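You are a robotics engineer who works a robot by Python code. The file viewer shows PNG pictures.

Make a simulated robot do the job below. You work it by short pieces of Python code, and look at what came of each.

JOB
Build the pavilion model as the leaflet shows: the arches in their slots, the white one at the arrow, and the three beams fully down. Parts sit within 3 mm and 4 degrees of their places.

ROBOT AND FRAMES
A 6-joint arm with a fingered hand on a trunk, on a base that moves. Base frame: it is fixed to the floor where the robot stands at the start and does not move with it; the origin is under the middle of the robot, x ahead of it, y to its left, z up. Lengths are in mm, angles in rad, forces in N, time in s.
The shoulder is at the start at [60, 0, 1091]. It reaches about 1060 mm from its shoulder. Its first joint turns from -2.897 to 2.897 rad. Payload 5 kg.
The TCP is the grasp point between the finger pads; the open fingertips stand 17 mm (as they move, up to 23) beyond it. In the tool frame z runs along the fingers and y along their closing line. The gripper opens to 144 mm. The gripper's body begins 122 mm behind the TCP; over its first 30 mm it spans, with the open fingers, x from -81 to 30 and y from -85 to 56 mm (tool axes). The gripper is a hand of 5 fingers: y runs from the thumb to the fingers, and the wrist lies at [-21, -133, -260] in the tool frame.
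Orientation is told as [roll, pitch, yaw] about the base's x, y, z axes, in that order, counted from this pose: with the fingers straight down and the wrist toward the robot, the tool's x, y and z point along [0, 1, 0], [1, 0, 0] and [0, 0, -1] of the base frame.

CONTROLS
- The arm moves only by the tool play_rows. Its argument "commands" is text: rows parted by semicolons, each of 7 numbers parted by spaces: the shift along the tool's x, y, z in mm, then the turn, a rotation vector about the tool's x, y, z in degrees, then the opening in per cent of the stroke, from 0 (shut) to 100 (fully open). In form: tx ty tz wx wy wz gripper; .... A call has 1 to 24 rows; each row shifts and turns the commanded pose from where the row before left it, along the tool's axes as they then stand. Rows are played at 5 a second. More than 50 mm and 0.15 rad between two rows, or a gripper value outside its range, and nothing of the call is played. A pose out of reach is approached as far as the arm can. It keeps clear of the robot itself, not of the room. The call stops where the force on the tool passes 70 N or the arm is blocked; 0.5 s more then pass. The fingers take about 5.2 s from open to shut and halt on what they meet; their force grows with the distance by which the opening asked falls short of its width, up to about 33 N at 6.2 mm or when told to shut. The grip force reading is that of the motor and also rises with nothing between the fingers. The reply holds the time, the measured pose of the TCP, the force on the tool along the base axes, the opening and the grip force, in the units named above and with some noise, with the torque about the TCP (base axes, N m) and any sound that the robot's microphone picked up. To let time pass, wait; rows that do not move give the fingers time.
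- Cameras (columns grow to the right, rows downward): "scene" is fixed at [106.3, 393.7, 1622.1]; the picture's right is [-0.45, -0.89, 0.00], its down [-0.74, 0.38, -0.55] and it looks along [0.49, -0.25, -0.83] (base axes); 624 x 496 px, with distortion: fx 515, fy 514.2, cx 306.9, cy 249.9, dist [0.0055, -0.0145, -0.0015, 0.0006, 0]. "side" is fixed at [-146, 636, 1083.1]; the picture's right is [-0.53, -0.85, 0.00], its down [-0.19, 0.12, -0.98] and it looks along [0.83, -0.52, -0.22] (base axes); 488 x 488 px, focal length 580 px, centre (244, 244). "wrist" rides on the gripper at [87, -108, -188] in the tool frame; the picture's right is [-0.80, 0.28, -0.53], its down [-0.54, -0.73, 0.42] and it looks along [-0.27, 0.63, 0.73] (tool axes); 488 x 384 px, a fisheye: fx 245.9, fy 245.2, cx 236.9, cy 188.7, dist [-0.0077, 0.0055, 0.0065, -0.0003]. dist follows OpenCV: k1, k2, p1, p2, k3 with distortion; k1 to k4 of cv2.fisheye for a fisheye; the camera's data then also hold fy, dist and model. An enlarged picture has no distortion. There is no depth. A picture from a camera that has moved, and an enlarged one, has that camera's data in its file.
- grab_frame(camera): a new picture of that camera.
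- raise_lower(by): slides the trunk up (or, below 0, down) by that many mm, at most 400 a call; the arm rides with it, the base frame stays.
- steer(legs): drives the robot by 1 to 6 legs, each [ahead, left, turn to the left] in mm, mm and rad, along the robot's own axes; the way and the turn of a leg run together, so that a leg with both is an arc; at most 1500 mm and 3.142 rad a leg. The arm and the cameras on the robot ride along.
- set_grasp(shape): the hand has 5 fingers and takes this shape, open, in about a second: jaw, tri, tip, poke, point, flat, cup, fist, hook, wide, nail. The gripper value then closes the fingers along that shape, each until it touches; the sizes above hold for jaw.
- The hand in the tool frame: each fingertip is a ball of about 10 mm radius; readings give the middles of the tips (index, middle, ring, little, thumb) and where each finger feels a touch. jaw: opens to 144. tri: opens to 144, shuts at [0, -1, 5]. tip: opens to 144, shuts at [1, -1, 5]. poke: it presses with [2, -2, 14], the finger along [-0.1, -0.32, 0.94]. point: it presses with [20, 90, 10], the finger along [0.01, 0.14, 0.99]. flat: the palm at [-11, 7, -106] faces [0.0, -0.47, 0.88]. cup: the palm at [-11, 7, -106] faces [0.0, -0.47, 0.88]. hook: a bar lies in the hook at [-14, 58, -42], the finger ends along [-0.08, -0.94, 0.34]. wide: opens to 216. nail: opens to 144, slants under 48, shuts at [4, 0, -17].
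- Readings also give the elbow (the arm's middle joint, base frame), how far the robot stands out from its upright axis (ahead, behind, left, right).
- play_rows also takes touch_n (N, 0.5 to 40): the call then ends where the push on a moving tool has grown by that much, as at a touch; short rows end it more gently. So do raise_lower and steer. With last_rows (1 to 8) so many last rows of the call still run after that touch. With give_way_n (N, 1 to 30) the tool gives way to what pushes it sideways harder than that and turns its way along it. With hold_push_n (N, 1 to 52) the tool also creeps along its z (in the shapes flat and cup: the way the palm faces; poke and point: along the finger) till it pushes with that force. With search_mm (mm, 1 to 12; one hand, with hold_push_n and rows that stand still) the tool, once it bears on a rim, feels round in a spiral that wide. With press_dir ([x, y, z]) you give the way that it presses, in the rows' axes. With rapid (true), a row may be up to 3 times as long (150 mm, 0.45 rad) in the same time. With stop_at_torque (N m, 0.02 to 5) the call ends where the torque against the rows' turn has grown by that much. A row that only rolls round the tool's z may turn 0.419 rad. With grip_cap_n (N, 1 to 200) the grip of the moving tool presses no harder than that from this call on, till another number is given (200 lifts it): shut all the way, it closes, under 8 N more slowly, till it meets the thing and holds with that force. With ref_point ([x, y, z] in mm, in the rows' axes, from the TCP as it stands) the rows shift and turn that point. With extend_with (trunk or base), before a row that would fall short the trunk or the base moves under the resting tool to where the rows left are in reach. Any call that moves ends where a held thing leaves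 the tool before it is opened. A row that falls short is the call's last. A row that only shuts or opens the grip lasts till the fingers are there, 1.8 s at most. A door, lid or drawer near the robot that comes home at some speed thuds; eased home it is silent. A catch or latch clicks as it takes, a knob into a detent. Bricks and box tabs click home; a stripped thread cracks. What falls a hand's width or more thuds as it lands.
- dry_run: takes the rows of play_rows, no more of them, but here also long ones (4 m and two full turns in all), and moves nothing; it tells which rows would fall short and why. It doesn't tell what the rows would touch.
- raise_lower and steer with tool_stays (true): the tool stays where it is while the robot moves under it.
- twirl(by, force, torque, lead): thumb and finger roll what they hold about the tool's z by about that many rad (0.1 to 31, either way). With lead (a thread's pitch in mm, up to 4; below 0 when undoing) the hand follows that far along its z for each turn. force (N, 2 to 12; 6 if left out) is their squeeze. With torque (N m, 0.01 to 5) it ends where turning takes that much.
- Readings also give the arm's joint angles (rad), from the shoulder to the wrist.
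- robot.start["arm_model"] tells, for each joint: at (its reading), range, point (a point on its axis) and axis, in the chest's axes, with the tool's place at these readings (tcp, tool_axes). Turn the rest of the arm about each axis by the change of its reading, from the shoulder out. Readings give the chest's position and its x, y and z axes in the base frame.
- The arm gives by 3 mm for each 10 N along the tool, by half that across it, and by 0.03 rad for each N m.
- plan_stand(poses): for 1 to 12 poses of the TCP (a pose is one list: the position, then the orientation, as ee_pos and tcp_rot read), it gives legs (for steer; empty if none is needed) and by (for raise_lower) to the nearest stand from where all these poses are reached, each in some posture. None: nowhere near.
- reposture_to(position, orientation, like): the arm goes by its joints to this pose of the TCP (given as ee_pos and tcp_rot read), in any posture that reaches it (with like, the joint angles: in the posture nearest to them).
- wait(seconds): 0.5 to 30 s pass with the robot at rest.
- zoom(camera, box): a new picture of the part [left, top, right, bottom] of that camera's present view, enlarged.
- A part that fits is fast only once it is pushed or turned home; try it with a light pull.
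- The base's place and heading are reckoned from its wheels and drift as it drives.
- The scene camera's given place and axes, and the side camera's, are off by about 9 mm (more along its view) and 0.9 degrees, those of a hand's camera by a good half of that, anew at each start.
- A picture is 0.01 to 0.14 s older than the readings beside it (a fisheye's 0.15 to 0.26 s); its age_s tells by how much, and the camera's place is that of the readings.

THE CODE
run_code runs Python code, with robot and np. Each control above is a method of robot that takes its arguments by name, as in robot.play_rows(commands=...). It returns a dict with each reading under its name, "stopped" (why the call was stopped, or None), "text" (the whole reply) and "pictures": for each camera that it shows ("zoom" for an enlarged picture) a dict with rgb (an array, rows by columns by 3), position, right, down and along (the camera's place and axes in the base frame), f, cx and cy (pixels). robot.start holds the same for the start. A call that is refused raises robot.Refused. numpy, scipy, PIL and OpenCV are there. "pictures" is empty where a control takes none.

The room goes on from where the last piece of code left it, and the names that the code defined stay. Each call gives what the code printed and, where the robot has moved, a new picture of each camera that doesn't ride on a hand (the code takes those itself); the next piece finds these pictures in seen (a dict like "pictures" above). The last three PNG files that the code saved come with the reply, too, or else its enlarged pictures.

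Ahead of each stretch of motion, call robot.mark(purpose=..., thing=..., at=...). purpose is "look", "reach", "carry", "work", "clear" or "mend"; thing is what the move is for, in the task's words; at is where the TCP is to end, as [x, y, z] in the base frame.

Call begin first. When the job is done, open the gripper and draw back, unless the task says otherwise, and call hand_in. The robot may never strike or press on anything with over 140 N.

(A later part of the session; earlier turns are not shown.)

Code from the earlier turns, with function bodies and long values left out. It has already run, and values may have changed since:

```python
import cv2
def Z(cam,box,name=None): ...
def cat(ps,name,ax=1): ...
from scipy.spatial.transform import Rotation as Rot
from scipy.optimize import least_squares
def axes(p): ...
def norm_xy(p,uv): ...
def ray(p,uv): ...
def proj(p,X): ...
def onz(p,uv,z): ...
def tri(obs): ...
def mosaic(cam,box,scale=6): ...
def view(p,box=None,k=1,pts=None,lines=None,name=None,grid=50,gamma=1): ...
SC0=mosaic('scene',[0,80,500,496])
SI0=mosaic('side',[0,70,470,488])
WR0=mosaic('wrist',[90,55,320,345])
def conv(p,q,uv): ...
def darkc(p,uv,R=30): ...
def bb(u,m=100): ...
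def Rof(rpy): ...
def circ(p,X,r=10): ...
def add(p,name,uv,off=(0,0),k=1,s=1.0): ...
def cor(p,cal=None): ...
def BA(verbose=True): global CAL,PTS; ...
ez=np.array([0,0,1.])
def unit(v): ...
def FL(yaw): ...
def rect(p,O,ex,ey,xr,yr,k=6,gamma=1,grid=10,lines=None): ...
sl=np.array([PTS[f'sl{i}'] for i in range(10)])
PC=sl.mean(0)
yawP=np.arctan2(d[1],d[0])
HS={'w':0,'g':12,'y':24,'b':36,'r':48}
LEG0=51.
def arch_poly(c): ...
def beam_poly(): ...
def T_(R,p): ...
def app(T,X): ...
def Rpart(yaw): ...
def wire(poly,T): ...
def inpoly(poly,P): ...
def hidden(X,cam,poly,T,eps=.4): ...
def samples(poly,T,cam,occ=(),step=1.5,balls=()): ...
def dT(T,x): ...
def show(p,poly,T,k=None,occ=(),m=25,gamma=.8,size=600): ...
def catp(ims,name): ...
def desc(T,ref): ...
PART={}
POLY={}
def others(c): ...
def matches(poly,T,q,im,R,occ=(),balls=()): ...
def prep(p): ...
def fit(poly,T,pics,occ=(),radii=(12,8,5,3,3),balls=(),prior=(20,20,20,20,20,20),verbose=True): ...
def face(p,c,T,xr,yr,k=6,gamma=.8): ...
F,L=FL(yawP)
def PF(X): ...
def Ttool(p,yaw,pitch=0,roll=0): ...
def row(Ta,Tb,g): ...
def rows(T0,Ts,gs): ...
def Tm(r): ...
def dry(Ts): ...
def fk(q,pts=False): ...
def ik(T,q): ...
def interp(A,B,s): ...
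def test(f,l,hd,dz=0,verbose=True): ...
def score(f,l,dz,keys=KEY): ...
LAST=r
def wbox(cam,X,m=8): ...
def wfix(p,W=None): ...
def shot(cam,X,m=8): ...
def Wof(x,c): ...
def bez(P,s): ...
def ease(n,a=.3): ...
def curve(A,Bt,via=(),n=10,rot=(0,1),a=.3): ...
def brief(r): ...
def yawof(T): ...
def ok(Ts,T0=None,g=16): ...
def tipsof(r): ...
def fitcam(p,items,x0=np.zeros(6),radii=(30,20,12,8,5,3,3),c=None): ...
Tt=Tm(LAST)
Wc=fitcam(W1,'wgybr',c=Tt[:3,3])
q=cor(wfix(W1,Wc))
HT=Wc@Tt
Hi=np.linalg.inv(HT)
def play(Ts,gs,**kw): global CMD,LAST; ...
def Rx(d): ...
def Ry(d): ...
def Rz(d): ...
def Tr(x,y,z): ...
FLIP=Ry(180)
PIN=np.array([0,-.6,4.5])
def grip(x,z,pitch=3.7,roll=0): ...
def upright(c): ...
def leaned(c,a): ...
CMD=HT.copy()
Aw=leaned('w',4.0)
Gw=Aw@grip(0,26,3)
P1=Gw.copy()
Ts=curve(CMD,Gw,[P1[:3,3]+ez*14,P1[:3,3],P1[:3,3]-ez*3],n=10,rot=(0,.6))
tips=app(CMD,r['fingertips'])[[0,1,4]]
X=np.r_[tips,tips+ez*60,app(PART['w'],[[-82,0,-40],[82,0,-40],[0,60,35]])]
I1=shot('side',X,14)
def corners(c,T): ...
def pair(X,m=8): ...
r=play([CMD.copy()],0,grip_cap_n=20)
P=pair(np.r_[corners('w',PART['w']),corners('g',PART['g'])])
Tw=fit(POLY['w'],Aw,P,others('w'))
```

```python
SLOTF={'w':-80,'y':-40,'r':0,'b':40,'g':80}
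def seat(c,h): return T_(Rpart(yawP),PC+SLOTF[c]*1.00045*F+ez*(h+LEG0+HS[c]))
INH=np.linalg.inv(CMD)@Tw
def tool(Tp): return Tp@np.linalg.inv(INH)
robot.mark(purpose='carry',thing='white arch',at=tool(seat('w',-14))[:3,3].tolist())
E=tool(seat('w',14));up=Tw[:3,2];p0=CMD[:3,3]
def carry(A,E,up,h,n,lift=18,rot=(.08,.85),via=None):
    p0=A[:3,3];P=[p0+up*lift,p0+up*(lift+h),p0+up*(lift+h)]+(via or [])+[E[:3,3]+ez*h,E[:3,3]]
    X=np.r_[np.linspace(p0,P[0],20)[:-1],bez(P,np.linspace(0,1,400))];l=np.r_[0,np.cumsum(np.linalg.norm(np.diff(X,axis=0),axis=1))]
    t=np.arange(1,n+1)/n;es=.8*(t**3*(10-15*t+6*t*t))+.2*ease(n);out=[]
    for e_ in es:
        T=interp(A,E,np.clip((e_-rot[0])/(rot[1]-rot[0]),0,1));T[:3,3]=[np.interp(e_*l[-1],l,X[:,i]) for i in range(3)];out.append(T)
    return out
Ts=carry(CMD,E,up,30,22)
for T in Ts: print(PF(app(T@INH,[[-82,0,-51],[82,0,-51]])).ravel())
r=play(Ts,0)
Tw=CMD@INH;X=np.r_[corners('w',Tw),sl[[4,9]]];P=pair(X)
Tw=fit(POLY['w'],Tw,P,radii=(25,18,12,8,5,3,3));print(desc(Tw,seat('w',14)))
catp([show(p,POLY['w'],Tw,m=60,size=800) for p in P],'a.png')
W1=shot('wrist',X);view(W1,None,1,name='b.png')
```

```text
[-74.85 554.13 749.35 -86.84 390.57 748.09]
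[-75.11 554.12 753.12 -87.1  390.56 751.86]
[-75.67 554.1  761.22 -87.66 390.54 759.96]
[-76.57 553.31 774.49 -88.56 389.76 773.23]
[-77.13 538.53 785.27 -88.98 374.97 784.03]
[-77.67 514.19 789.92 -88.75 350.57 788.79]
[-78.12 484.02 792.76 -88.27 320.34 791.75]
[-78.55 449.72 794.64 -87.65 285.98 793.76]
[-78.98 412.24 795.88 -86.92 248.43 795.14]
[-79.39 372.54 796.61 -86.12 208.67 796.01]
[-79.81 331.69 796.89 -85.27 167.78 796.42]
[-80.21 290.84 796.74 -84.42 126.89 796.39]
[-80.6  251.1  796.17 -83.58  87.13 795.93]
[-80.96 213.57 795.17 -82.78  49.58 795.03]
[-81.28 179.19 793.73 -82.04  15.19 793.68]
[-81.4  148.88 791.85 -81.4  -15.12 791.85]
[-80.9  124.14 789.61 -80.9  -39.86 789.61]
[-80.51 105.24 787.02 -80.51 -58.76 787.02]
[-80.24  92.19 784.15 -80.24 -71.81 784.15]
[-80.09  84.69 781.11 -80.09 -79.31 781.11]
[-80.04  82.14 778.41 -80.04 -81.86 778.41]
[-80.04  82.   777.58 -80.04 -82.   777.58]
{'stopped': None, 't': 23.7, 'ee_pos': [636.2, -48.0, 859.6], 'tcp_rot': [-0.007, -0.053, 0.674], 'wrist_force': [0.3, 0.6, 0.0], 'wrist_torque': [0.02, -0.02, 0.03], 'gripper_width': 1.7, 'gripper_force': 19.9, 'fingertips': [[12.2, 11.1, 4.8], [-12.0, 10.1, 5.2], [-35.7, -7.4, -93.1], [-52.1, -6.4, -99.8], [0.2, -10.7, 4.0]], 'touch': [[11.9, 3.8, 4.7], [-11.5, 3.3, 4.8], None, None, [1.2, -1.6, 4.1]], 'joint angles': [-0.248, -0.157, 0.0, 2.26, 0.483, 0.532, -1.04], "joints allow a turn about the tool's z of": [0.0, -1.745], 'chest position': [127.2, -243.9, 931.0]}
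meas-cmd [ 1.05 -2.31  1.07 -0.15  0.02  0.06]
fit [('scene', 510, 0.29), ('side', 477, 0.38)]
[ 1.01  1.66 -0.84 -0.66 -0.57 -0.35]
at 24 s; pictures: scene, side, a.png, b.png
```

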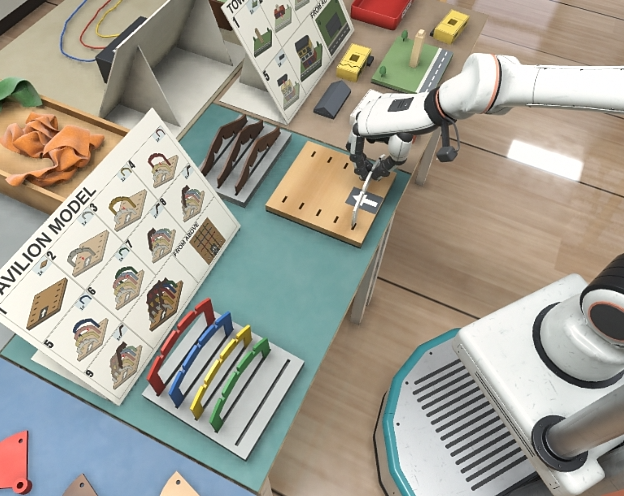

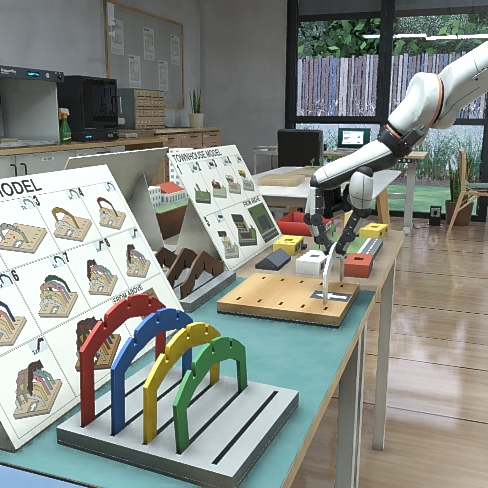

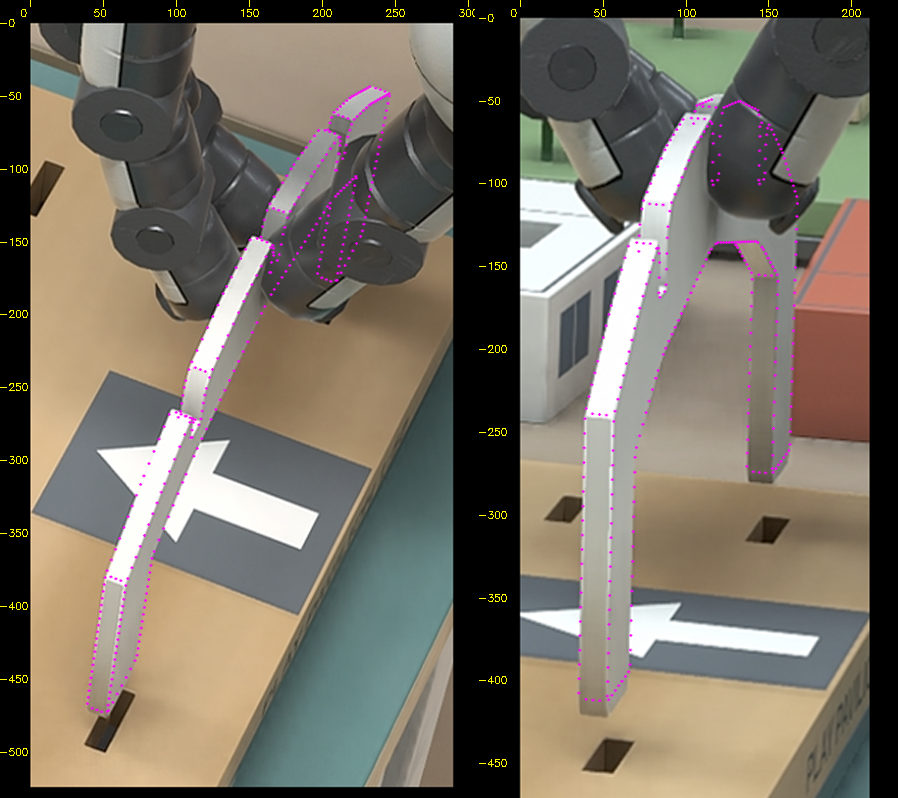

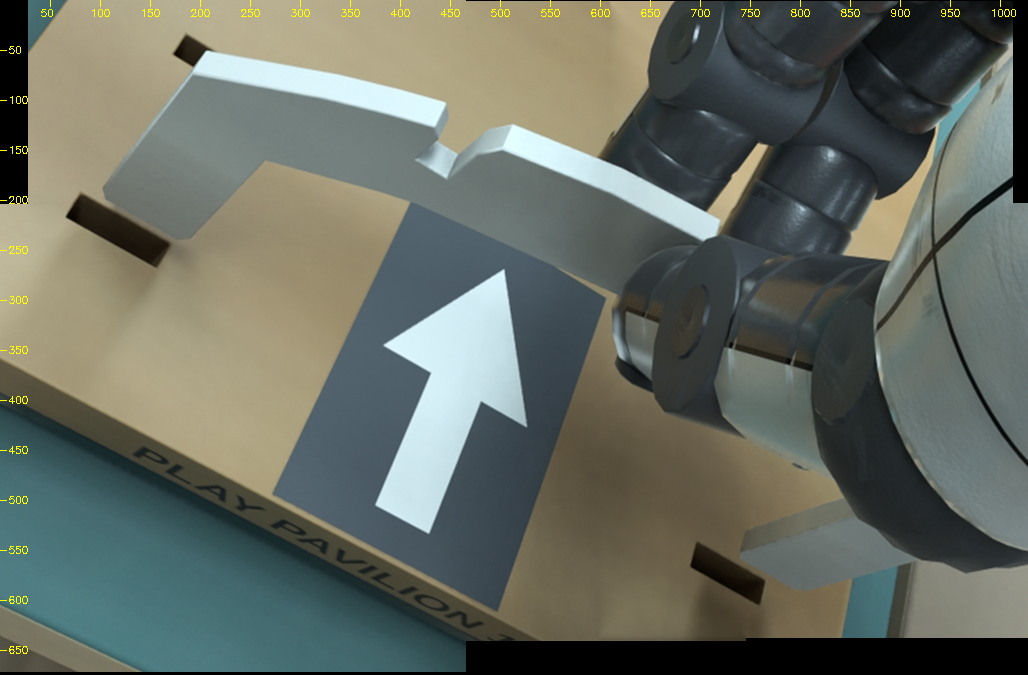

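```python
zP=PC[2]
def wpoly(u): return onz(cor(WR0),np.array(u)+[472,623],zP)
PLATE=[wpoly([(428,488),(493,563),(463,565),(480,645),(445,650),(428,568),(394,571)]),wpoly([(353,472),(490,466),(534,658),(394,677)]),np.array([PTS[n] for n in('plFL','plFR','plNR','plNL')])]
PLATE+=[np.array([s+a*9.5*L+b_*2.85*F for a,b_ in((1,1),(-1,1),(-1,-1),(1,-1))]) for s in sl]
def linesamp(polys):
    S=[];D=[]
    for P in polys:
        for a,b_ in zip(P,np.roll(P,-1,0)):
            l=np.linalg.norm(b_-a);t=(b_-a)/l
            for s in np.linspace(1.2,l-1.2,max(3,int(l/(1.5 if l<40 else 4)))): S.append(a+t*s);D.append(t)
    return np.array(S),np.array(D)
def ematch(X,D,q,im,R):
    u=proj(q,X);t=proj(q,X+D*.5)-u;t/=np.linalg.norm(t,axis=1)[:,None];n=np.c_[-t[:,1],t[:,0]]
    o=np.arange(-R-.5,R+.51,.5);pr=0
    for a in(-1.5,0,1.5):
        g=(u[:,None]+o[None,:,None]*n[:,None]+a*t[:,None]).astype(np.float32);pr=pr+cv2.remap(im,g[...,0],g[...,1],cv2.INTER_LINEAR)/3
    G=np.linalg.norm(pr[:,2:]-pr[:,:-2],axis=2);oo=o[1:-1]
    pk=np.zeros_like(G,bool);pk[:,1:-1]=(G[:,1:-1]>=G[:,:-2])&(G[:,1:-1]>=G[:,2:])
    j=np.argmax(pk*np.minimum(G,14+.1*G)*np.exp(-.5*(oo/(R*.7))**2),1);j=np.clip(j,1,len(oo)-2);ii=np.arange(len(j))
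    g0,g1,g2=G[ii,j-1],G[ii,j],G[ii,j+1];sub=np.clip(.5*(g0-g2)/np.minimum(g0-2*g1+g2,-1e-6),-1,1)*.5
    k=(g1>4)&pk[ii,j]&(pr.sum(2).min(1)>3)
    return k,u+n*(oo[j]+sub)[:,None],n,np.sqrt(np.minimum(g1/12,1))
PS,PD=linesamp(PLATE)
# snap the plate's edge points to what the start pictures show
acc=np.zeros_like(PS);cnt=np.zeros(len(PS))
for p in(SC0,WR0):
    k,v,n,w_=ematch(PS,PD,cor(p),prep(p),3);acc[k]+=onz(cor(p),v[k],zP);cnt[k]+=1
print('snap',np.abs(acc[cnt==2]/2-PS[cnt==2]).mean(0),(cnt==2).mean());PS,PD=acc[cnt==2]/2,PD[cnt==2]
def chain(P,rs,n=5): return [(np.array(a)+(np.array(b_)-a)*s,r0+(r1-r0)*s) for a,b_,r0,r1 in zip(P,P[1:],rs,rs[1:]) for s in np.linspace(0,1,n)]
HAND=chain([(12,11,5),(14,23,-14),(16,37,-47),(16,38,-100)],[11,13,14,14])+chain([(-12,11,5),(-11,28,-11),(-9,47,-45),(-8,42,-100)],[11,13,14,14])+chain([(0,-11,4),(1,-30,-23),(3,-50,-62),(5,-50,-95),(5,-45,-130)],[12,15,17,27,27])+[(np.array([x,y,z]),30) for x in(0,-25,-52) for y,z in((30,-115),(0,-132),(-30,-150),(-60,-170),(-90,-200))]
def hballs(T): return [(app(T,c),r) for c,r in HAND]
def vis(X,cam,occ,balls):
    h=np.zeros(len(X),bool)
    for po,To in occ: h|=hidden(X,cam,po,To)
    d=cam-X;d/=np.linalg.norm(d,axis=1)[:,None]
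    for B_,r in balls:
        t=((B_-X)*d).sum(1);h|=(t>0)&(np.linalg.norm(X+d*t[:,None]-B_,axis=1)<r)
    return ~h
PLACED=[]
def locw(p,Tt,occ=(),x0=(0,0,-1,0,0,0),radii=(30,20,12,8,5,3,3),items=None,plate=True):
    im=prep(p);x=np.array(x0,float);c=Tt[:3,3];bl=hballs(Tt)
    for R in radii:
        q=cor(wfix(p,Wof(x,c)));data=[]
        if plate:
            v_=vis(PS,q['position'],occ,bl)&((PS-q['position'])@q['along']>50);k,v,n,w_=ematch(PS[v_],PD[v_],q,im,R);data.append((PS[v_][k],v[k],n[k],w_[k]))
        for kk in (PLACED if items is None else items):
            m=matches(POLY[kk],PART[kk],q,im,R,[o for o in occ if o[1] is not PART[kk]],bl)
            if m: data.append((app(PART[kk],m[1]),m[2],m[3],m[4]*(.5 if plate else 1)))
        X,V,N,Wt=[np.concatenate(z) for z in zip(*data)]
        s=least_squares(lambda x:np.r_[((proj(cor(wfix(p,Wof(x,c))),X)-V)*N).sum(1)*Wt,x/5],x,loss='cauchy',f_scale=max(.7,R/4));x=s.x
    print('cam fit',x,len(X),np.median(np.abs(s.fun)).round(2));return wfix(p,Wof(x,c))
ZMIN=763.8
W1f=locw(W1,Tm(LAST),[(POLY['w'],Tw)])
Tw=fit(POLY['w'],Tw,P+[W1f],balls=hballs(Tw@np.linalg.inv(INH)),radii=(8,5,3,3));print(desc(Tw,seat('w',14)))
catp([face(W1f,'w',Tw,xr,(-62,5),10) for xr in((-90,-55),(55,90))]+[face(P[1],'w',Tw,(-95,-55),(-62,5),10)],'a.png')
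```

```text
snap [0.13 0.1  0.01] 1.0
cam fit [ 1.41  1.78  0.63 -3.02  2.5  -4.89] 236 0.22
fit [('scene', 458, 0.27), ('side', 441, 0.35), ('wrist', 140, 0.64)]
[ 1.29  1.7  -0.93 -0.64 -0.5  -0.37]
at 24 s; pictures: a.png
```

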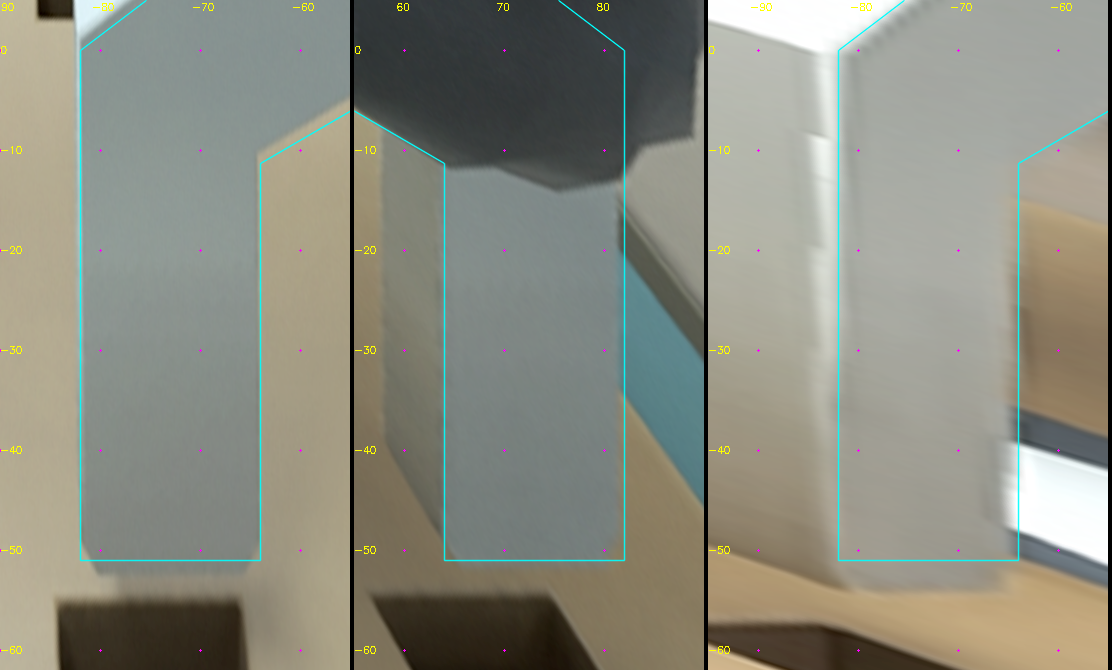

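```python
LEG0=53.7
def arch_poly(c):
    top=lambda x:35*(1-(x/82)**2)
    Lg=LEG0+HS[c]
    half=[(3,22),(3,31),(5,top(5)),(20.5,top(20.5)),(39.5,top(39.5)),(41.5,22.5),(41.5,12),(47.5,12),(47.5,19.5),(49.5,top(49.5)),(64,top(64)),(82,0),(82,-Lg+3),(80.5,-Lg),(65.5,-Lg),(64,-Lg+3),(64,-11.3),(47.5,-1.7),(41.5,1),(3,10)]
    return np.array(half+[(-x,z) for x,z in half[::-1]],float)
for c in 'wgybr': POLY[c]=arch_poly(c)
def feet(c,T):
    Lg=LEG0+HS[c];f=np.array([[-73,0,-Lg],[73,0,-Lg]]);return (app(np.linalg.inv(seat(c,0))@T,f)-f).ravel().round(2)
for TH in(4.4,4.6,4.8,5.0):
    T1=fit(POLY['w'],Tw,P+[W1f],balls=hballs(Tw@np.linalg.inv(INH)),radii=(5,3,3));print(TH,desc(T1,seat('w',0)),feet('w',T1))
    T2=fit(POLY['y'],PART['y'],[SC0,SI0],others('y'),radii=(5,3,3));print('   y',desc(T2,T_(Rpart(.587),PART['y'][:3,3])))
```

```text
fit [('scene', 456, 0.55), ('side', 467, 0.62), ('wrist', 158, 0.9)]
4.4 [ 1.29  1.54 10.39 -0.63 -0.45 -0.32] [ 1.72  1.35  9.81  1.71  0.55 10.97]
fit [('scene', 621, 0.56), ('side', 445, 0.79)]
   y [-0.14 -0.09 -0.19  1.63  0.1  -0.03]
fit [('scene', 459, 0.46), ('side', 469, 0.55), ('wrist', 148, 0.92)]
4.6 [ 1.27  1.62 10.34 -0.67 -0.51 -0.33] [ 1.75  1.41  9.69  1.74  0.58 11.  ]
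fit [('scene', 622, 0.43), ('side', 472, 1.0)]
   y [-0.06 -0.12 -0.05  1.41  0.35  0.11]
fit [('scene', 461, 0.36), ('side', 466, 0.43), ('wrist', 136, 0.88)]
4.8 [ 1.24  1.68 10.31 -0.66 -0.61 -0.37] [ 1.81  1.52  9.54  1.8   0.6  11.1 ]
fit [('scene', 622, 0.26), ('side', 488, 0.98)]
   y [-0.06 -0.08  0.09  1.46  0.27  0.11]
fit [('scene', 460, 0.26), ('side', 464, 0.35), ('wrist', 135, 0.72)]
5.0 [ 1.27  1.7  10.37 -0.62 -0.57 -0.37] [ 1.81  1.58  9.64  1.8   0.65 11.1 ]
fit [('scene', 621, 0.3), ('side', 486, 0.78)]
   y [-0.01 -0.01  0.01  1.49  0.28  0.13]
at 24 s; pictures: none, as the robot has not moved
```

```python
TH=5.0
def measure(c,T,radii=(20,12,8,5,3,3),name='a.png',wrist=True,ref=None):
    X=np.r_[corners(c,T),sl[[4,9]]*0+corners(c,T).mean(0)];occ=[(POLY[k],PART[k]) for k in PLACED if k!=c]
    P=pair(X,10);bl=hballs(T@np.linalg.inv(INH))
    T=fit(POLY[c],T,P,occ,radii,bl,verbose=not wrist)
    if wrist:
        W=shot('wrist',np.r_[X,sl],8);W=locw(W,Tm(LAST),occ+[(POLY[c],T)],x0=(1,1,0,0,0,-3));P=P+[W]
        T=fit(POLY[c],T,P,occ,(8,5,3,3),bl)
    if name: catp([show(p,POLY[c],T,m=50,occ=occ) for p in P],name)
    if c in HS: print('pose',desc(T,seat(c,0)),'feet',feet(c,T))
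    global PICS;PICS=P
    return T
def line(A,E,n,first=None):
    if first is None: return [interp(A,E,s) for s in ease(n)]
    out=[]
    for s in ease(n):
        T=interp(A,E,min(1,s/first));T[2,3]=A[2,3]*(1-s)+E[2,3]*s;out.append(T)
    return out
Tw=T1;CMD=tool(Tw)
r=play(line(CMD,tool(seat('w',2)),4),0)
Tw=measure('w',CMD@INH)
```

```text
{'stopped': None, 't': 24.8, 'ee_pos': [633.8, -47.9, 852.2], 'tcp_rot': [0.005, -0.062, 0.673], 'wrist_force': [0.3, -0.6, 1.4], 'wrist_torque': [0.0, 0.02, -0.03], 'gripper_width': 1.7, 'gripper_force': 19.9, 'fingertips': [[12.2, 11.1, 4.8], [-12.0, 10.1, 5.2], [-35.7, -7.4, -93.1], [-52.1, -6.4, -99.8], [0.2, -10.7, 4.0]], 'touch': [[12.1, 2.6, 5.0], [-11.9, 2.6, 4.8], None, None, [1.3, -2.0, 4.4]], 'joint angles': [-0.237, -0.154, 0.0, 2.283, 0.564, 0.52, -1.114], "joints allow a turn about the tool's z of": [0.0, -1.745], 'chest position': [127.2, -243.9, 931.0]}
meas-cmd [ 0.54  0.22 -0.95  0.11  0.09  0.39]
cam fit [ 0.55  1.43 -0.54 -2.52  2.6  -3.41] 351 0.22
fit [('scene', 461, 0.27), ('side', 466, 0.36), ('wrist', 129, 0.84)]
pose [-1.54 -0.48  2.48 -0.07  0.41 -0.23] feet [-1.92 -0.26  3.   -1.92 -0.84  1.96]
at 25 s; pictures: scene, side, a.png
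```

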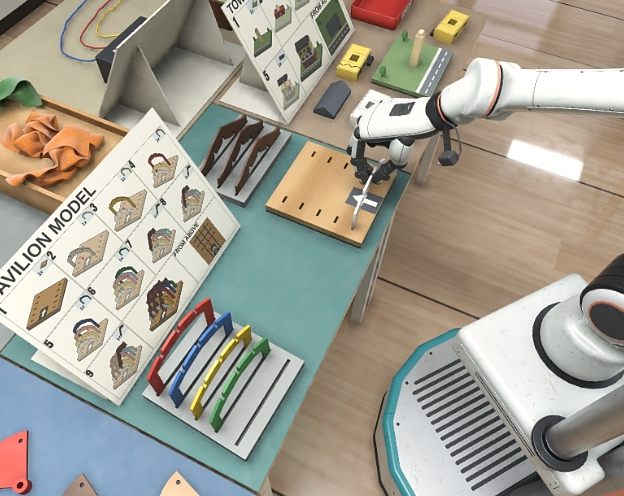

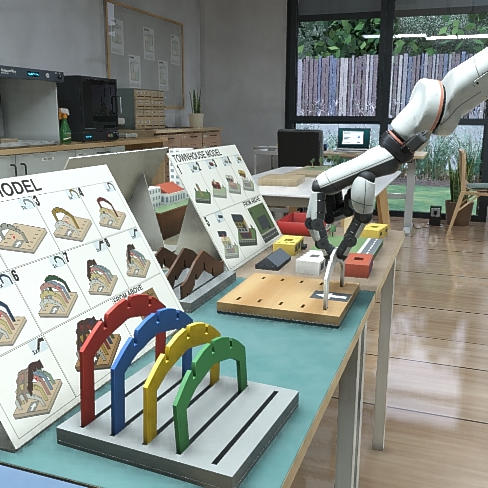

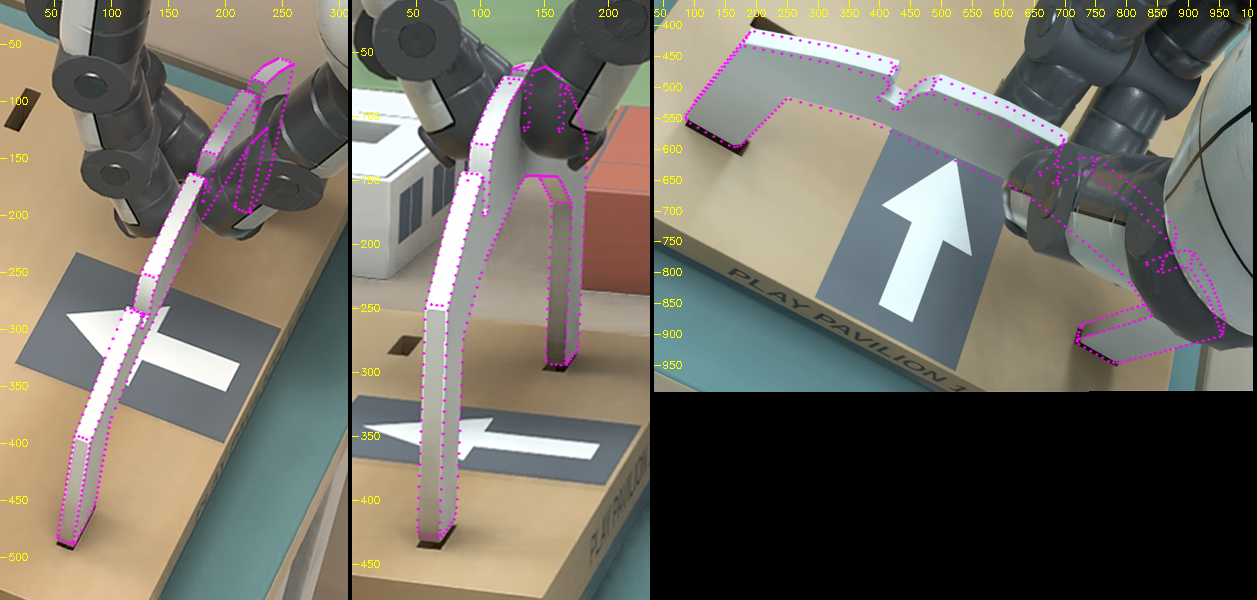

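```python
for i in range(2):
    Tw=measure('w',Tw,radii=(8,5,3,3))
    p=robot.grab_frame(camera='wrist')['pictures']['wrist'];print(p['position'],p['along'],p['age_s'])
for ps_ in([0,1],[0,2],[1,2]):
    T1=fit(POLY['w'],Tw,[PICS[i] for i in ps_],balls=hballs(CMD),radii=(8,8,5,3,3));print(ps_,desc(T1,seat('w',0)),feet('w',T1))
```

```text
cam fit [ 0.44  1.48 -0.41 -3.38  2.12 -3.87] 353 0.19
fit [('scene', 461, 0.26), ('side', 467, 0.39), ('wrist', 132, 0.77)]
pose [-1.6  -0.48  2.54 -0.07  0.4  -0.22] feet [-1.98 -0.27  3.06 -1.99 -0.83  2.03]
[ 485.5  -54.5 1034. ] [ 0.69  0.21 -0.69] 0.221
cam fit [ 0.43  1.48 -0.39 -3.47  2.11 -3.91] 352 0.19
fit [('scene', 461, 0.27), ('side', 467, 0.39), ('wrist', 132, 0.69)]
pose [-1.61 -0.49  2.57 -0.07  0.42 -0.22] feet [-2.   -0.27  3.11 -2.01 -0.84  2.03]
[ 485.5  -54.5 1034. ] [ 0.69  0.21 -0.69] 0.221
fit [('scene', 462, 0.28), ('side', 463, 0.33)]
[0, 1] [-1.27 -0.38  2.02 -0.11  0.09 -0.26] [-1.36 -0.15  2.14 -1.36 -0.8   1.9 ]
fit [('scene', 451, 0.49), ('wrist', 258, 0.85)]
[0, 2] [-1.67 -0.87  4.35 -0.18  0.46 -0.49] [-2.1  -0.42  4.94 -2.11 -1.67  3.77]
fit [('side', 385, 0.71), ('wrist', 295, 0.65)]
[1, 2] [-1.47 -0.07  3.47 -0.85  0.71 -0.2 ] [-2.13 -0.6   4.39 -2.14 -1.13  2.58]
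at 25 s; pictures: a.png
```

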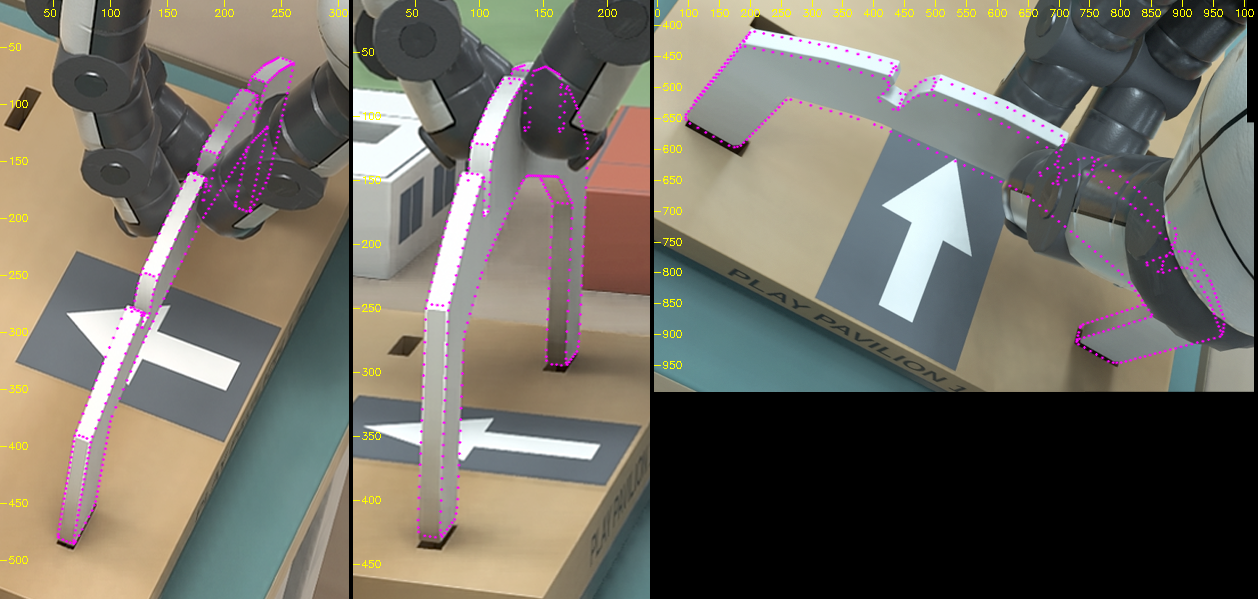

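```python
def rest(s=.5):
    global LAST
    LAST=robot.wait(seconds=s);print('rest',LAST['ee_pos'],LAST['tcp_rot'],LAST.get('mean force'),LAST['wrist_force'],LAST['wrist_torque'])
rest()
Tw=measure('w',Tw,radii=(8,5,3,3))
for ps_ in([0,1],[0,2],[1,2]):
    T1=fit(POLY['w'],Tw,[PICS[i] for i in ps_],balls=hballs(CMD),radii=(8,8,5,3,3));print(ps_,desc(T1,seat('w',0)),feet('w',T1))
```

```text
rest [634.0, -48.0, 852.4] [0.005, -0.062, 0.673] [-0.01, 0.22, -0.19] [1.0, -0.3, -0.4] [0.03, 0.01, -0.01]
cam fit [ 0.06  0.81 -1.7  -1.01  0.84 -2.69] 359 0.19
fit [('scene', 464, 0.21), ('side', 471, 0.35), ('wrist', 294, 0.96)]
pose [-1.27 -0.44  2.65 -0.14  0.21 -0.27] feet [-1.47 -0.22  2.92 -1.47 -0.91  2.37]
fit [('scene', 466, 0.26), ('side', 464, 0.34)]
[0, 1] [-1.14 -0.4   2.51 -0.06  0.07 -0.31] [-1.2  -0.07  2.6  -1.21 -0.85  2.43]
fit [('scene', 458, 0.22), ('wrist', 295, 0.89)]
[0, 2] [-1.14 -0.36  2.53 -0.1   0.51 -0.17] [-1.61 -0.24  3.18 -1.62 -0.67  1.89]
fit [('side', 470, 0.34), ('wrist', 283, 0.8)]
[1, 2] [-0.88 -0.34  2.53 -0.29  0.16 -0.26] [-1.03 -0.27  2.73 -1.04 -0.94  2.32]
at 25 s; pictures: scene, side, a.png
```

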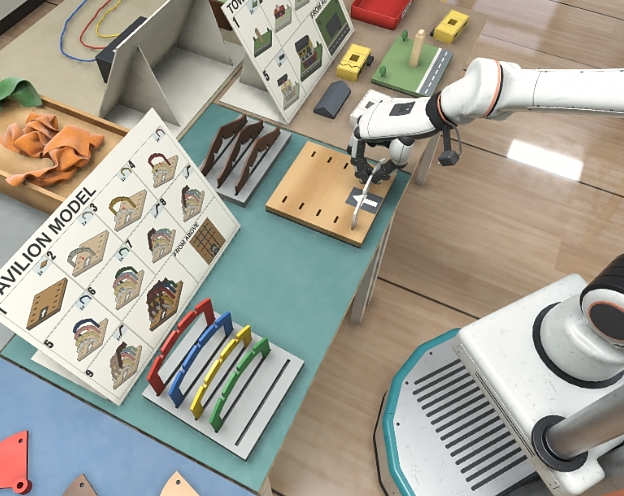

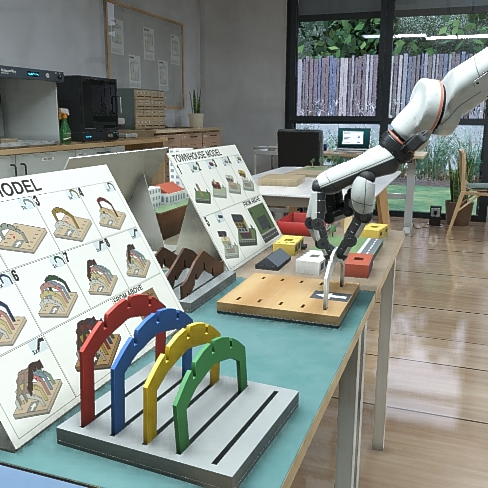

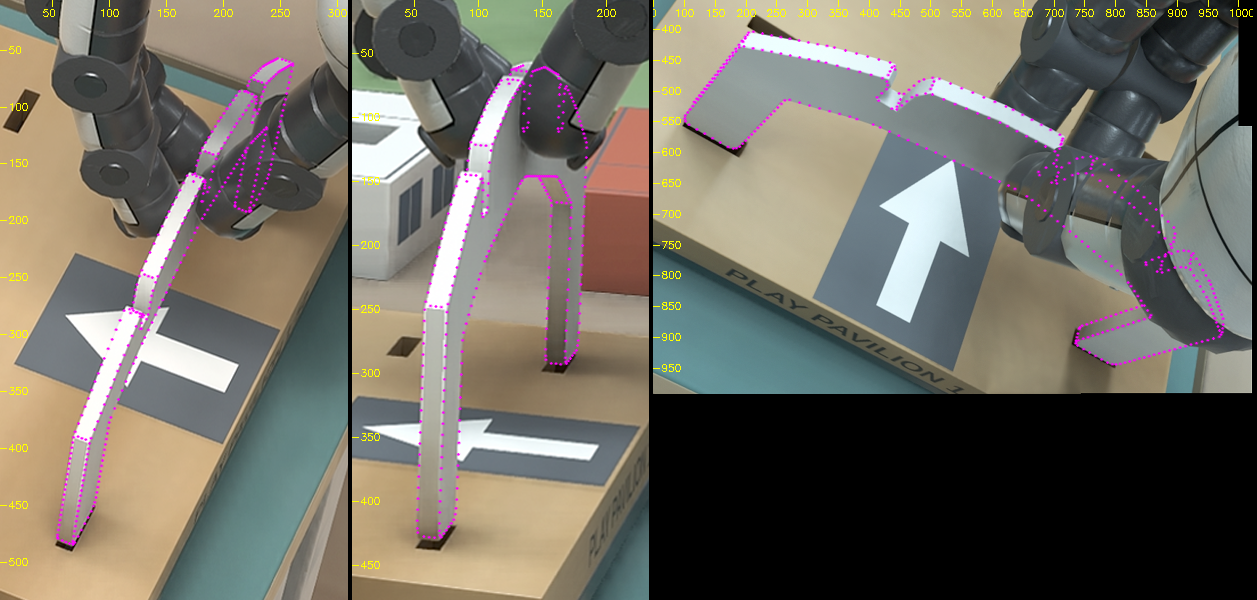

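```python
CMD=tool(Tw)
r=play(line(CMD,tool(seat('w',.8)),2),0);rest()
Tw=measure('w',CMD@INH,radii=(8,5,3,3))
```

```text
{'stopped': None, 't': 25.8, 'ee_pos': [635.2, -48.8, 850.7], 'tcp_rot': [0.006, -0.061, 0.681], 'wrist_force': [-0.4, -0.9, 0.0], 'wrist_torque': [-0.02, 0.01, -0.02], 'gripper_width': 1.7, 'gripper_force': 20.3, 'fingertips': [[12.2, 11.1, 4.8], [-12.0, 10.1, 5.2], [-35.7, -7.4, -93.1], [-52.1, -6.4, -99.8], [0.2, -10.7, 4.0]], 'touch': [[11.7, 2.9, 4.4], [-12.5, 2.6, 4.8], None, None, [1.0, -1.6, 3.5]], 'joint angles': [-0.232, -0.147, 0.0, 2.279, 0.578, 0.525, -1.14], "joints allow a turn about the tool's z of": [0.0, -1.745], 'chest position': [127.3, -243.9, 931.0]}
meas-cmd [-0.23  0.06 -0.15  0.2   0.29 -0.18]
rest [635.4, -49.3, 849.4] [-0.003, -0.064, 0.681] [-0.41, 0.01, -0.57] [-0.9, 0.2, -0.6] [0.0, -0.01, -0.02]
cam fit [ 1.05  0.6  -1.04  1.03  1.55 -4.25] 356 0.21
fit [('scene', 460, 0.21), ('side', 468, 0.39), ('wrist', 289, 0.83)]
pose [ 0.62 -0.18  0.48  0.03 -0.02  0.23] feet [ 0.64 -0.44  0.45  0.64  0.14  0.5 ]
at 26 s; pictures: scene, side, a.png
```

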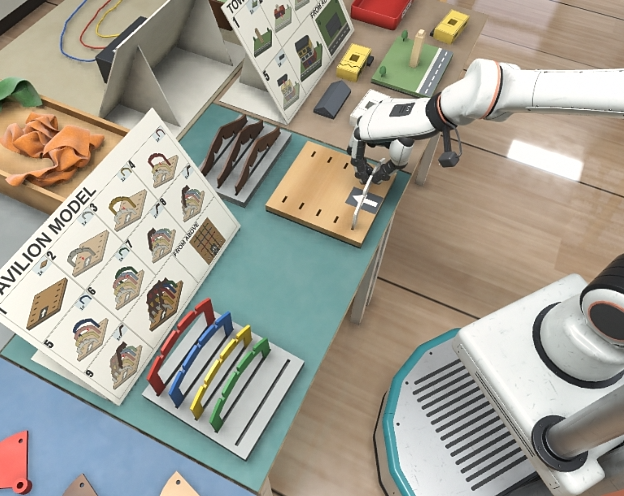

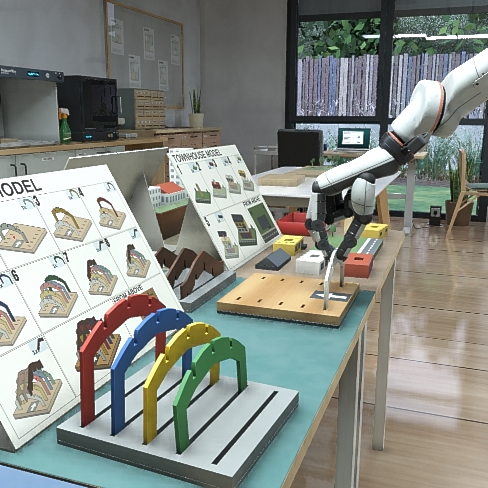

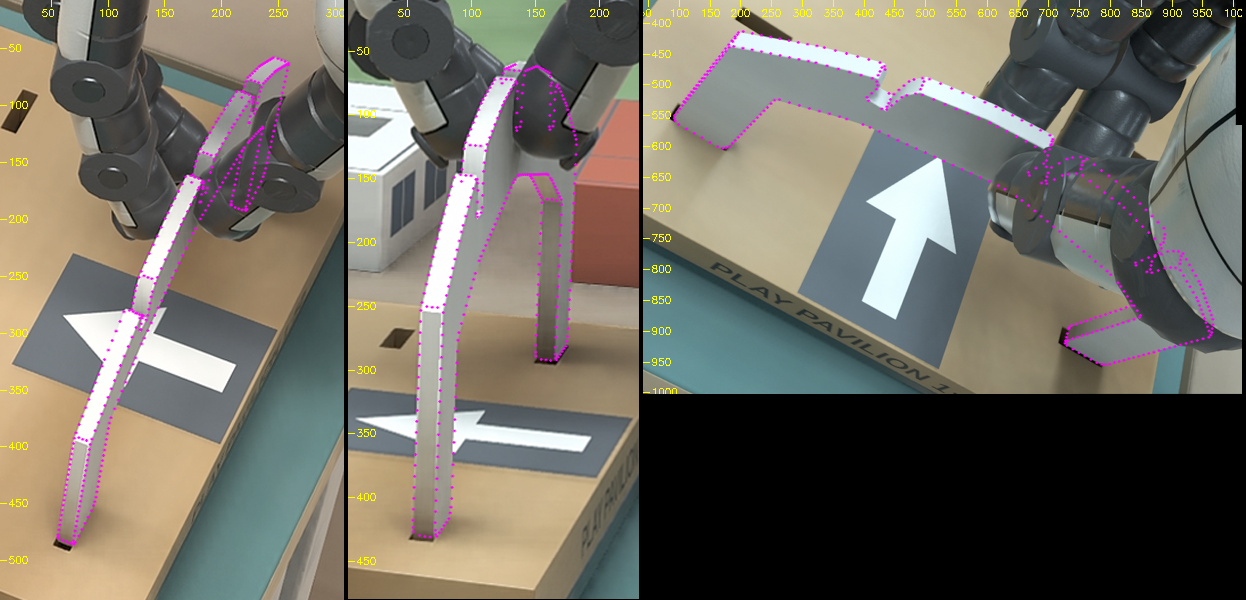

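```python
CMD=tool(interp(Tw,seat('w',.48),.4))
r=play([tool(seat('w',h)) for h in(.2,-.6,-1.6,-3,-5,-7.5,-10,-12,-13.5,-14.7,-15.7,-16.7,-17.7)],0,touch_n=4);print(r['text'][-200:]);rest()
Tw=measure('w',CMD@INH,radii=(12,8,5,3,3))
```

```text
{'stopped': "stopped in row 13: the force on the tool changed by as much as was asked; the commanded pose now lies on the row's line, as far along as the tool got", 't': 29.6, 'ee_pos': [634.8, -46.9, 832.1], 'tcp_rot': [-0.003, -0.064, 0.681], 'wrist_force': [-0.4, -1.0, 1.6], 'wrist_torque': [-0.02, 0.02, 0.0], 'gripper_width': 1.7, 'gripper_force': 20.3, 'fingertips': [[12.2, 9.8, 5.1], [-12.0, 10.1, 5.2], [-35.7, -7.4, -93.1], [-52.1, -6.4, -99.8], [-0.1, -9.7, 2.9]], 'touch': [[11.4, 3.0, 5.0], [-11.8, 3.4, 4.5], None, None, [1.1, -2.8, 3.5]], 'joint angles': [-0.236, -0.124, 0.0, 2.302, 0.654, 0.473, -1.199], "joints allow a turn about the tool's z of": [0.0, -1.745], 'chest position': [127.2, -243.9, 931.0], 'stopped in row 13': "the force on the tool changed by as much as was asked; the commanded pose now lies on the row's line, as far along as the tool got"}
meas-cmd [ 1.79  0.79 -0.83 -0.02 -0.   -0.14]
CMD reset
], [-0.0031, 1.0, -0.0007], [0.0004, 0.0007, 1.0]]
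stopped in row 13: the force on the tool changed by as much as was asked; the commanded pose now lies on the row's line, as far along as the tool got
rest [634.6, -46.8, 832.0] [-0.003, -0.064, 0.681] [0.14, -0.95, 1.16] [0.3, -0.8, 1.3] [0.03, 0.0, 0.0]
cam fit [-1.05 -0.7  -0.89 -0.94  1.27 -4.03] 352 0.2
fit [('scene', 430, 0.19), ('side', 366, 0.29), ('wrist', 249, 0.9)]
pose [  0.34   0.42 -15.32  -0.62   0.45   0.11] feet [ -0.08  -0.3  -14.74  -0.08  -0.02 -15.88]
at 30 s; pictures: scene, side, a.png
```

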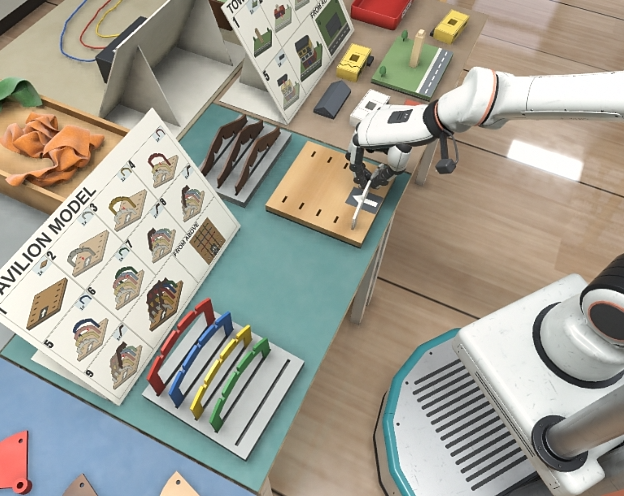

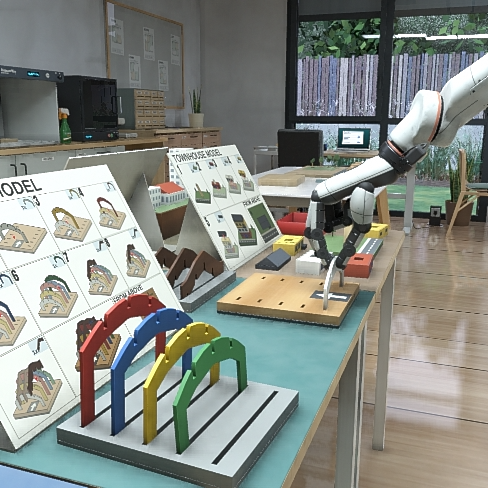

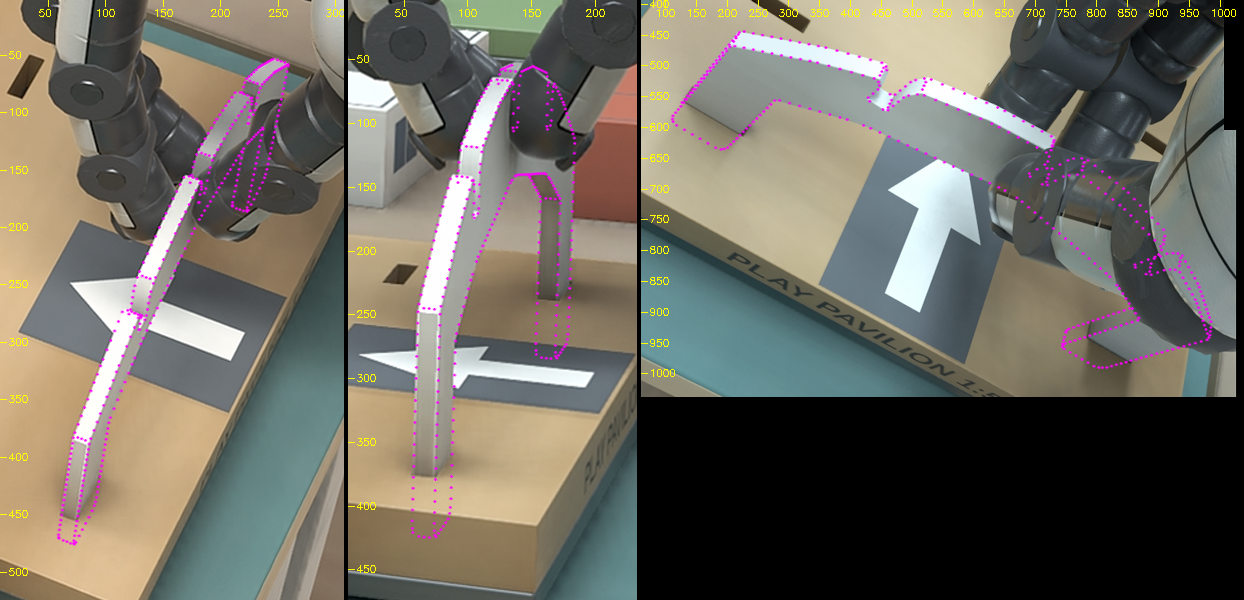

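```python
robot.mark(purpose='work',thing='white arch',at=(CMD[:3,3]-ez*2).tolist())
r=play([Tr(0,0,-1)@CMD,Tr(0,0,-2)@CMD],0);rest()
Tw=measure('w',Tw,radii=(8,5,3,3),name=None)
```

```text
{'stopped': None, 't': 31.0, 'ee_pos': [634.8, -46.8, 831.9], 'tcp_rot': [-0.005, -0.065, 0.681], 'wrist_force': [0.4, -0.1, 3.0], 'wrist_torque': [0.01, 0.04, 0.05], 'gripper_width': 1.7, 'gripper_force': 20.0, 'fingertips': [[12.2, 9.8, 5.1], [-12.0, 10.1, 5.2], [-35.7, -7.4, -93.1], [-52.1, -6.4, -99.8], [-0.1, -9.7, 2.9]], 'touch': [[11.5, 2.8, 4.9], [-12.7, 3.3, 5.1], None, None, [0.8, -2.4, 4.6]], 'joint angles': [-0.236, -0.122, 0.0, 2.304, 0.658, 0.471, -1.201], "joints allow a turn about the tool's z of": [0.0, -1.745], 'chest position': [127.1, -244.0, 931.0]}
meas-cmd [-0.14  0.26 -1.89 -0.06 -0.11  0.  ]
rest [634.8, -46.7, 831.9] [-0.005, -0.064, 0.681] [0.47, -0.77, 4.18] [0.3, -0.6, 4.9] [-0.02, 0.02, 0.02]
cam fit [-1.22 -0.57 -0.82 -1.75  0.92 -4.53] 352 0.22
fit [('scene', 423, 0.21), ('side', 380, 0.29), ('wrist', 252, 0.88)]
pose [  0.16   0.5  -15.24  -0.69   0.47   0.08] feet [ -0.28  -0.25 -14.64  -0.28  -0.06 -15.83]
at 31 s; pictures: scene, side, 382_zoom.png, 383_zoom.png, 384_zoom.png
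```

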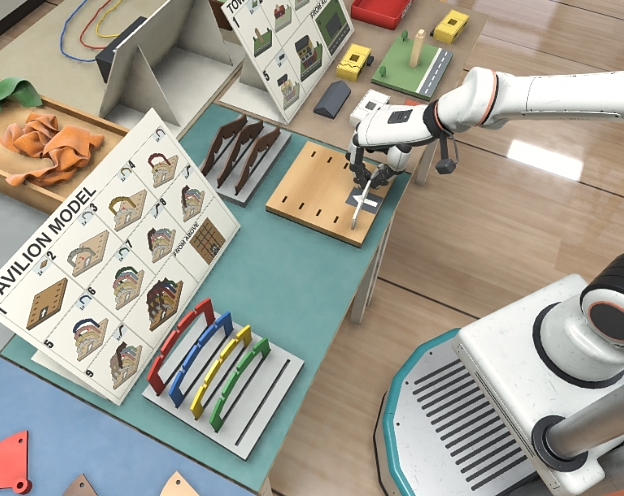

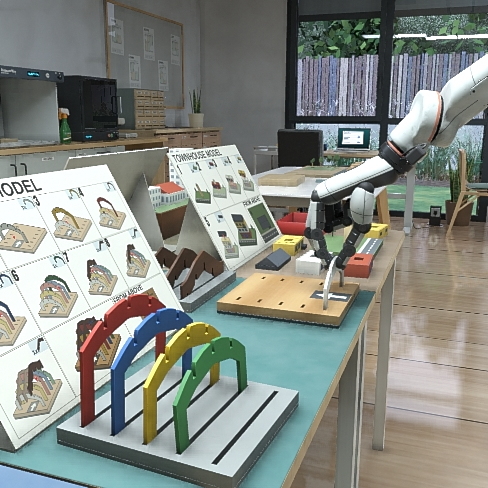

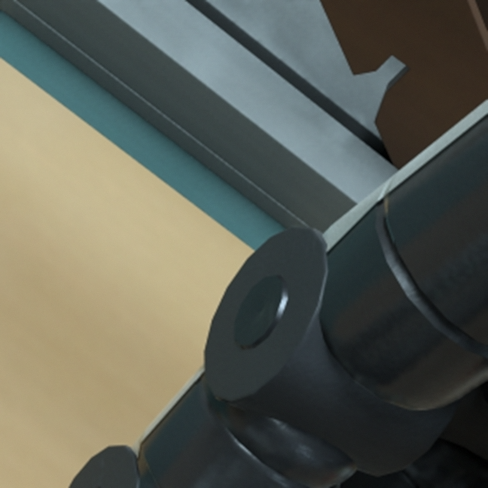

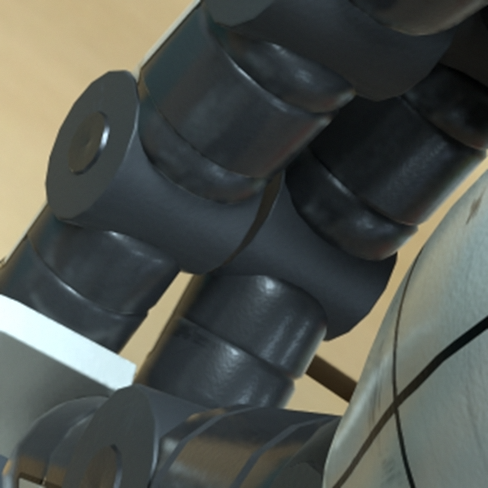

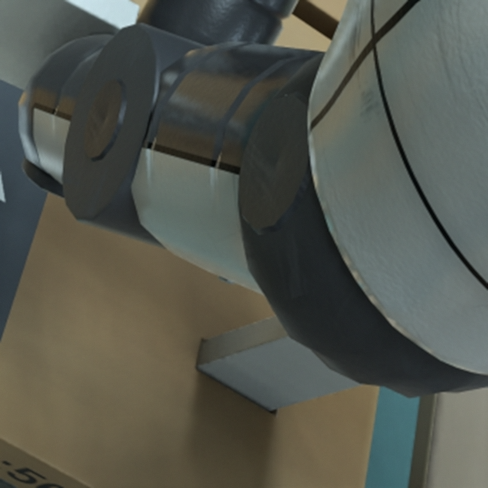

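```python
Wq=PICS[2];p=robot.grab_frame(camera='wrist')['pictures']['wrist']
def camT(p): return T_(axes(p).T,p['position'])
CAMT=np.linalg.inv(Ttool([506.5,-54.0,1005.3],0))@camT(robot.start['pictures']['wrist']);CAMT[:3,3]=[87,-108,-188]
HT=camT(Wq)@np.linalg.inv(CAMT);print(desc(HT,Tm(LAST)),'part in hand',desc(Tw@grip(0,26,3),HT))
X=app(HT,[[0,60,20],[0,-70,20],[0,60,-90],[0,-70,-90]]);Pc=pair(X,4)+[Wq]
ex=HT[:3,1];ey=-HT[:3,2]
catp([rect(Pc[1],app(HT,[0,0,0]),-ex,ey,(-70,70),(-20,90),6,.6),rect(Pc[0],app(HT,[13,0,0]),-ex,ey,(-70,70),(-20,90),6,.6)],'a.png')
view(SC0,[1750,0,2750,560],1.3,name='b.png');view(SI0,[1450,750,2450,1400],1.3,name='c.png')
```

```text
[ 0.55  0.22 -1.1  -0.03  0.13  0.11] part in hand [-2.37  0.65  0.51  1.39  0.57  0.92]
at 31 s; pictures: a.png, b.png, c.png
```

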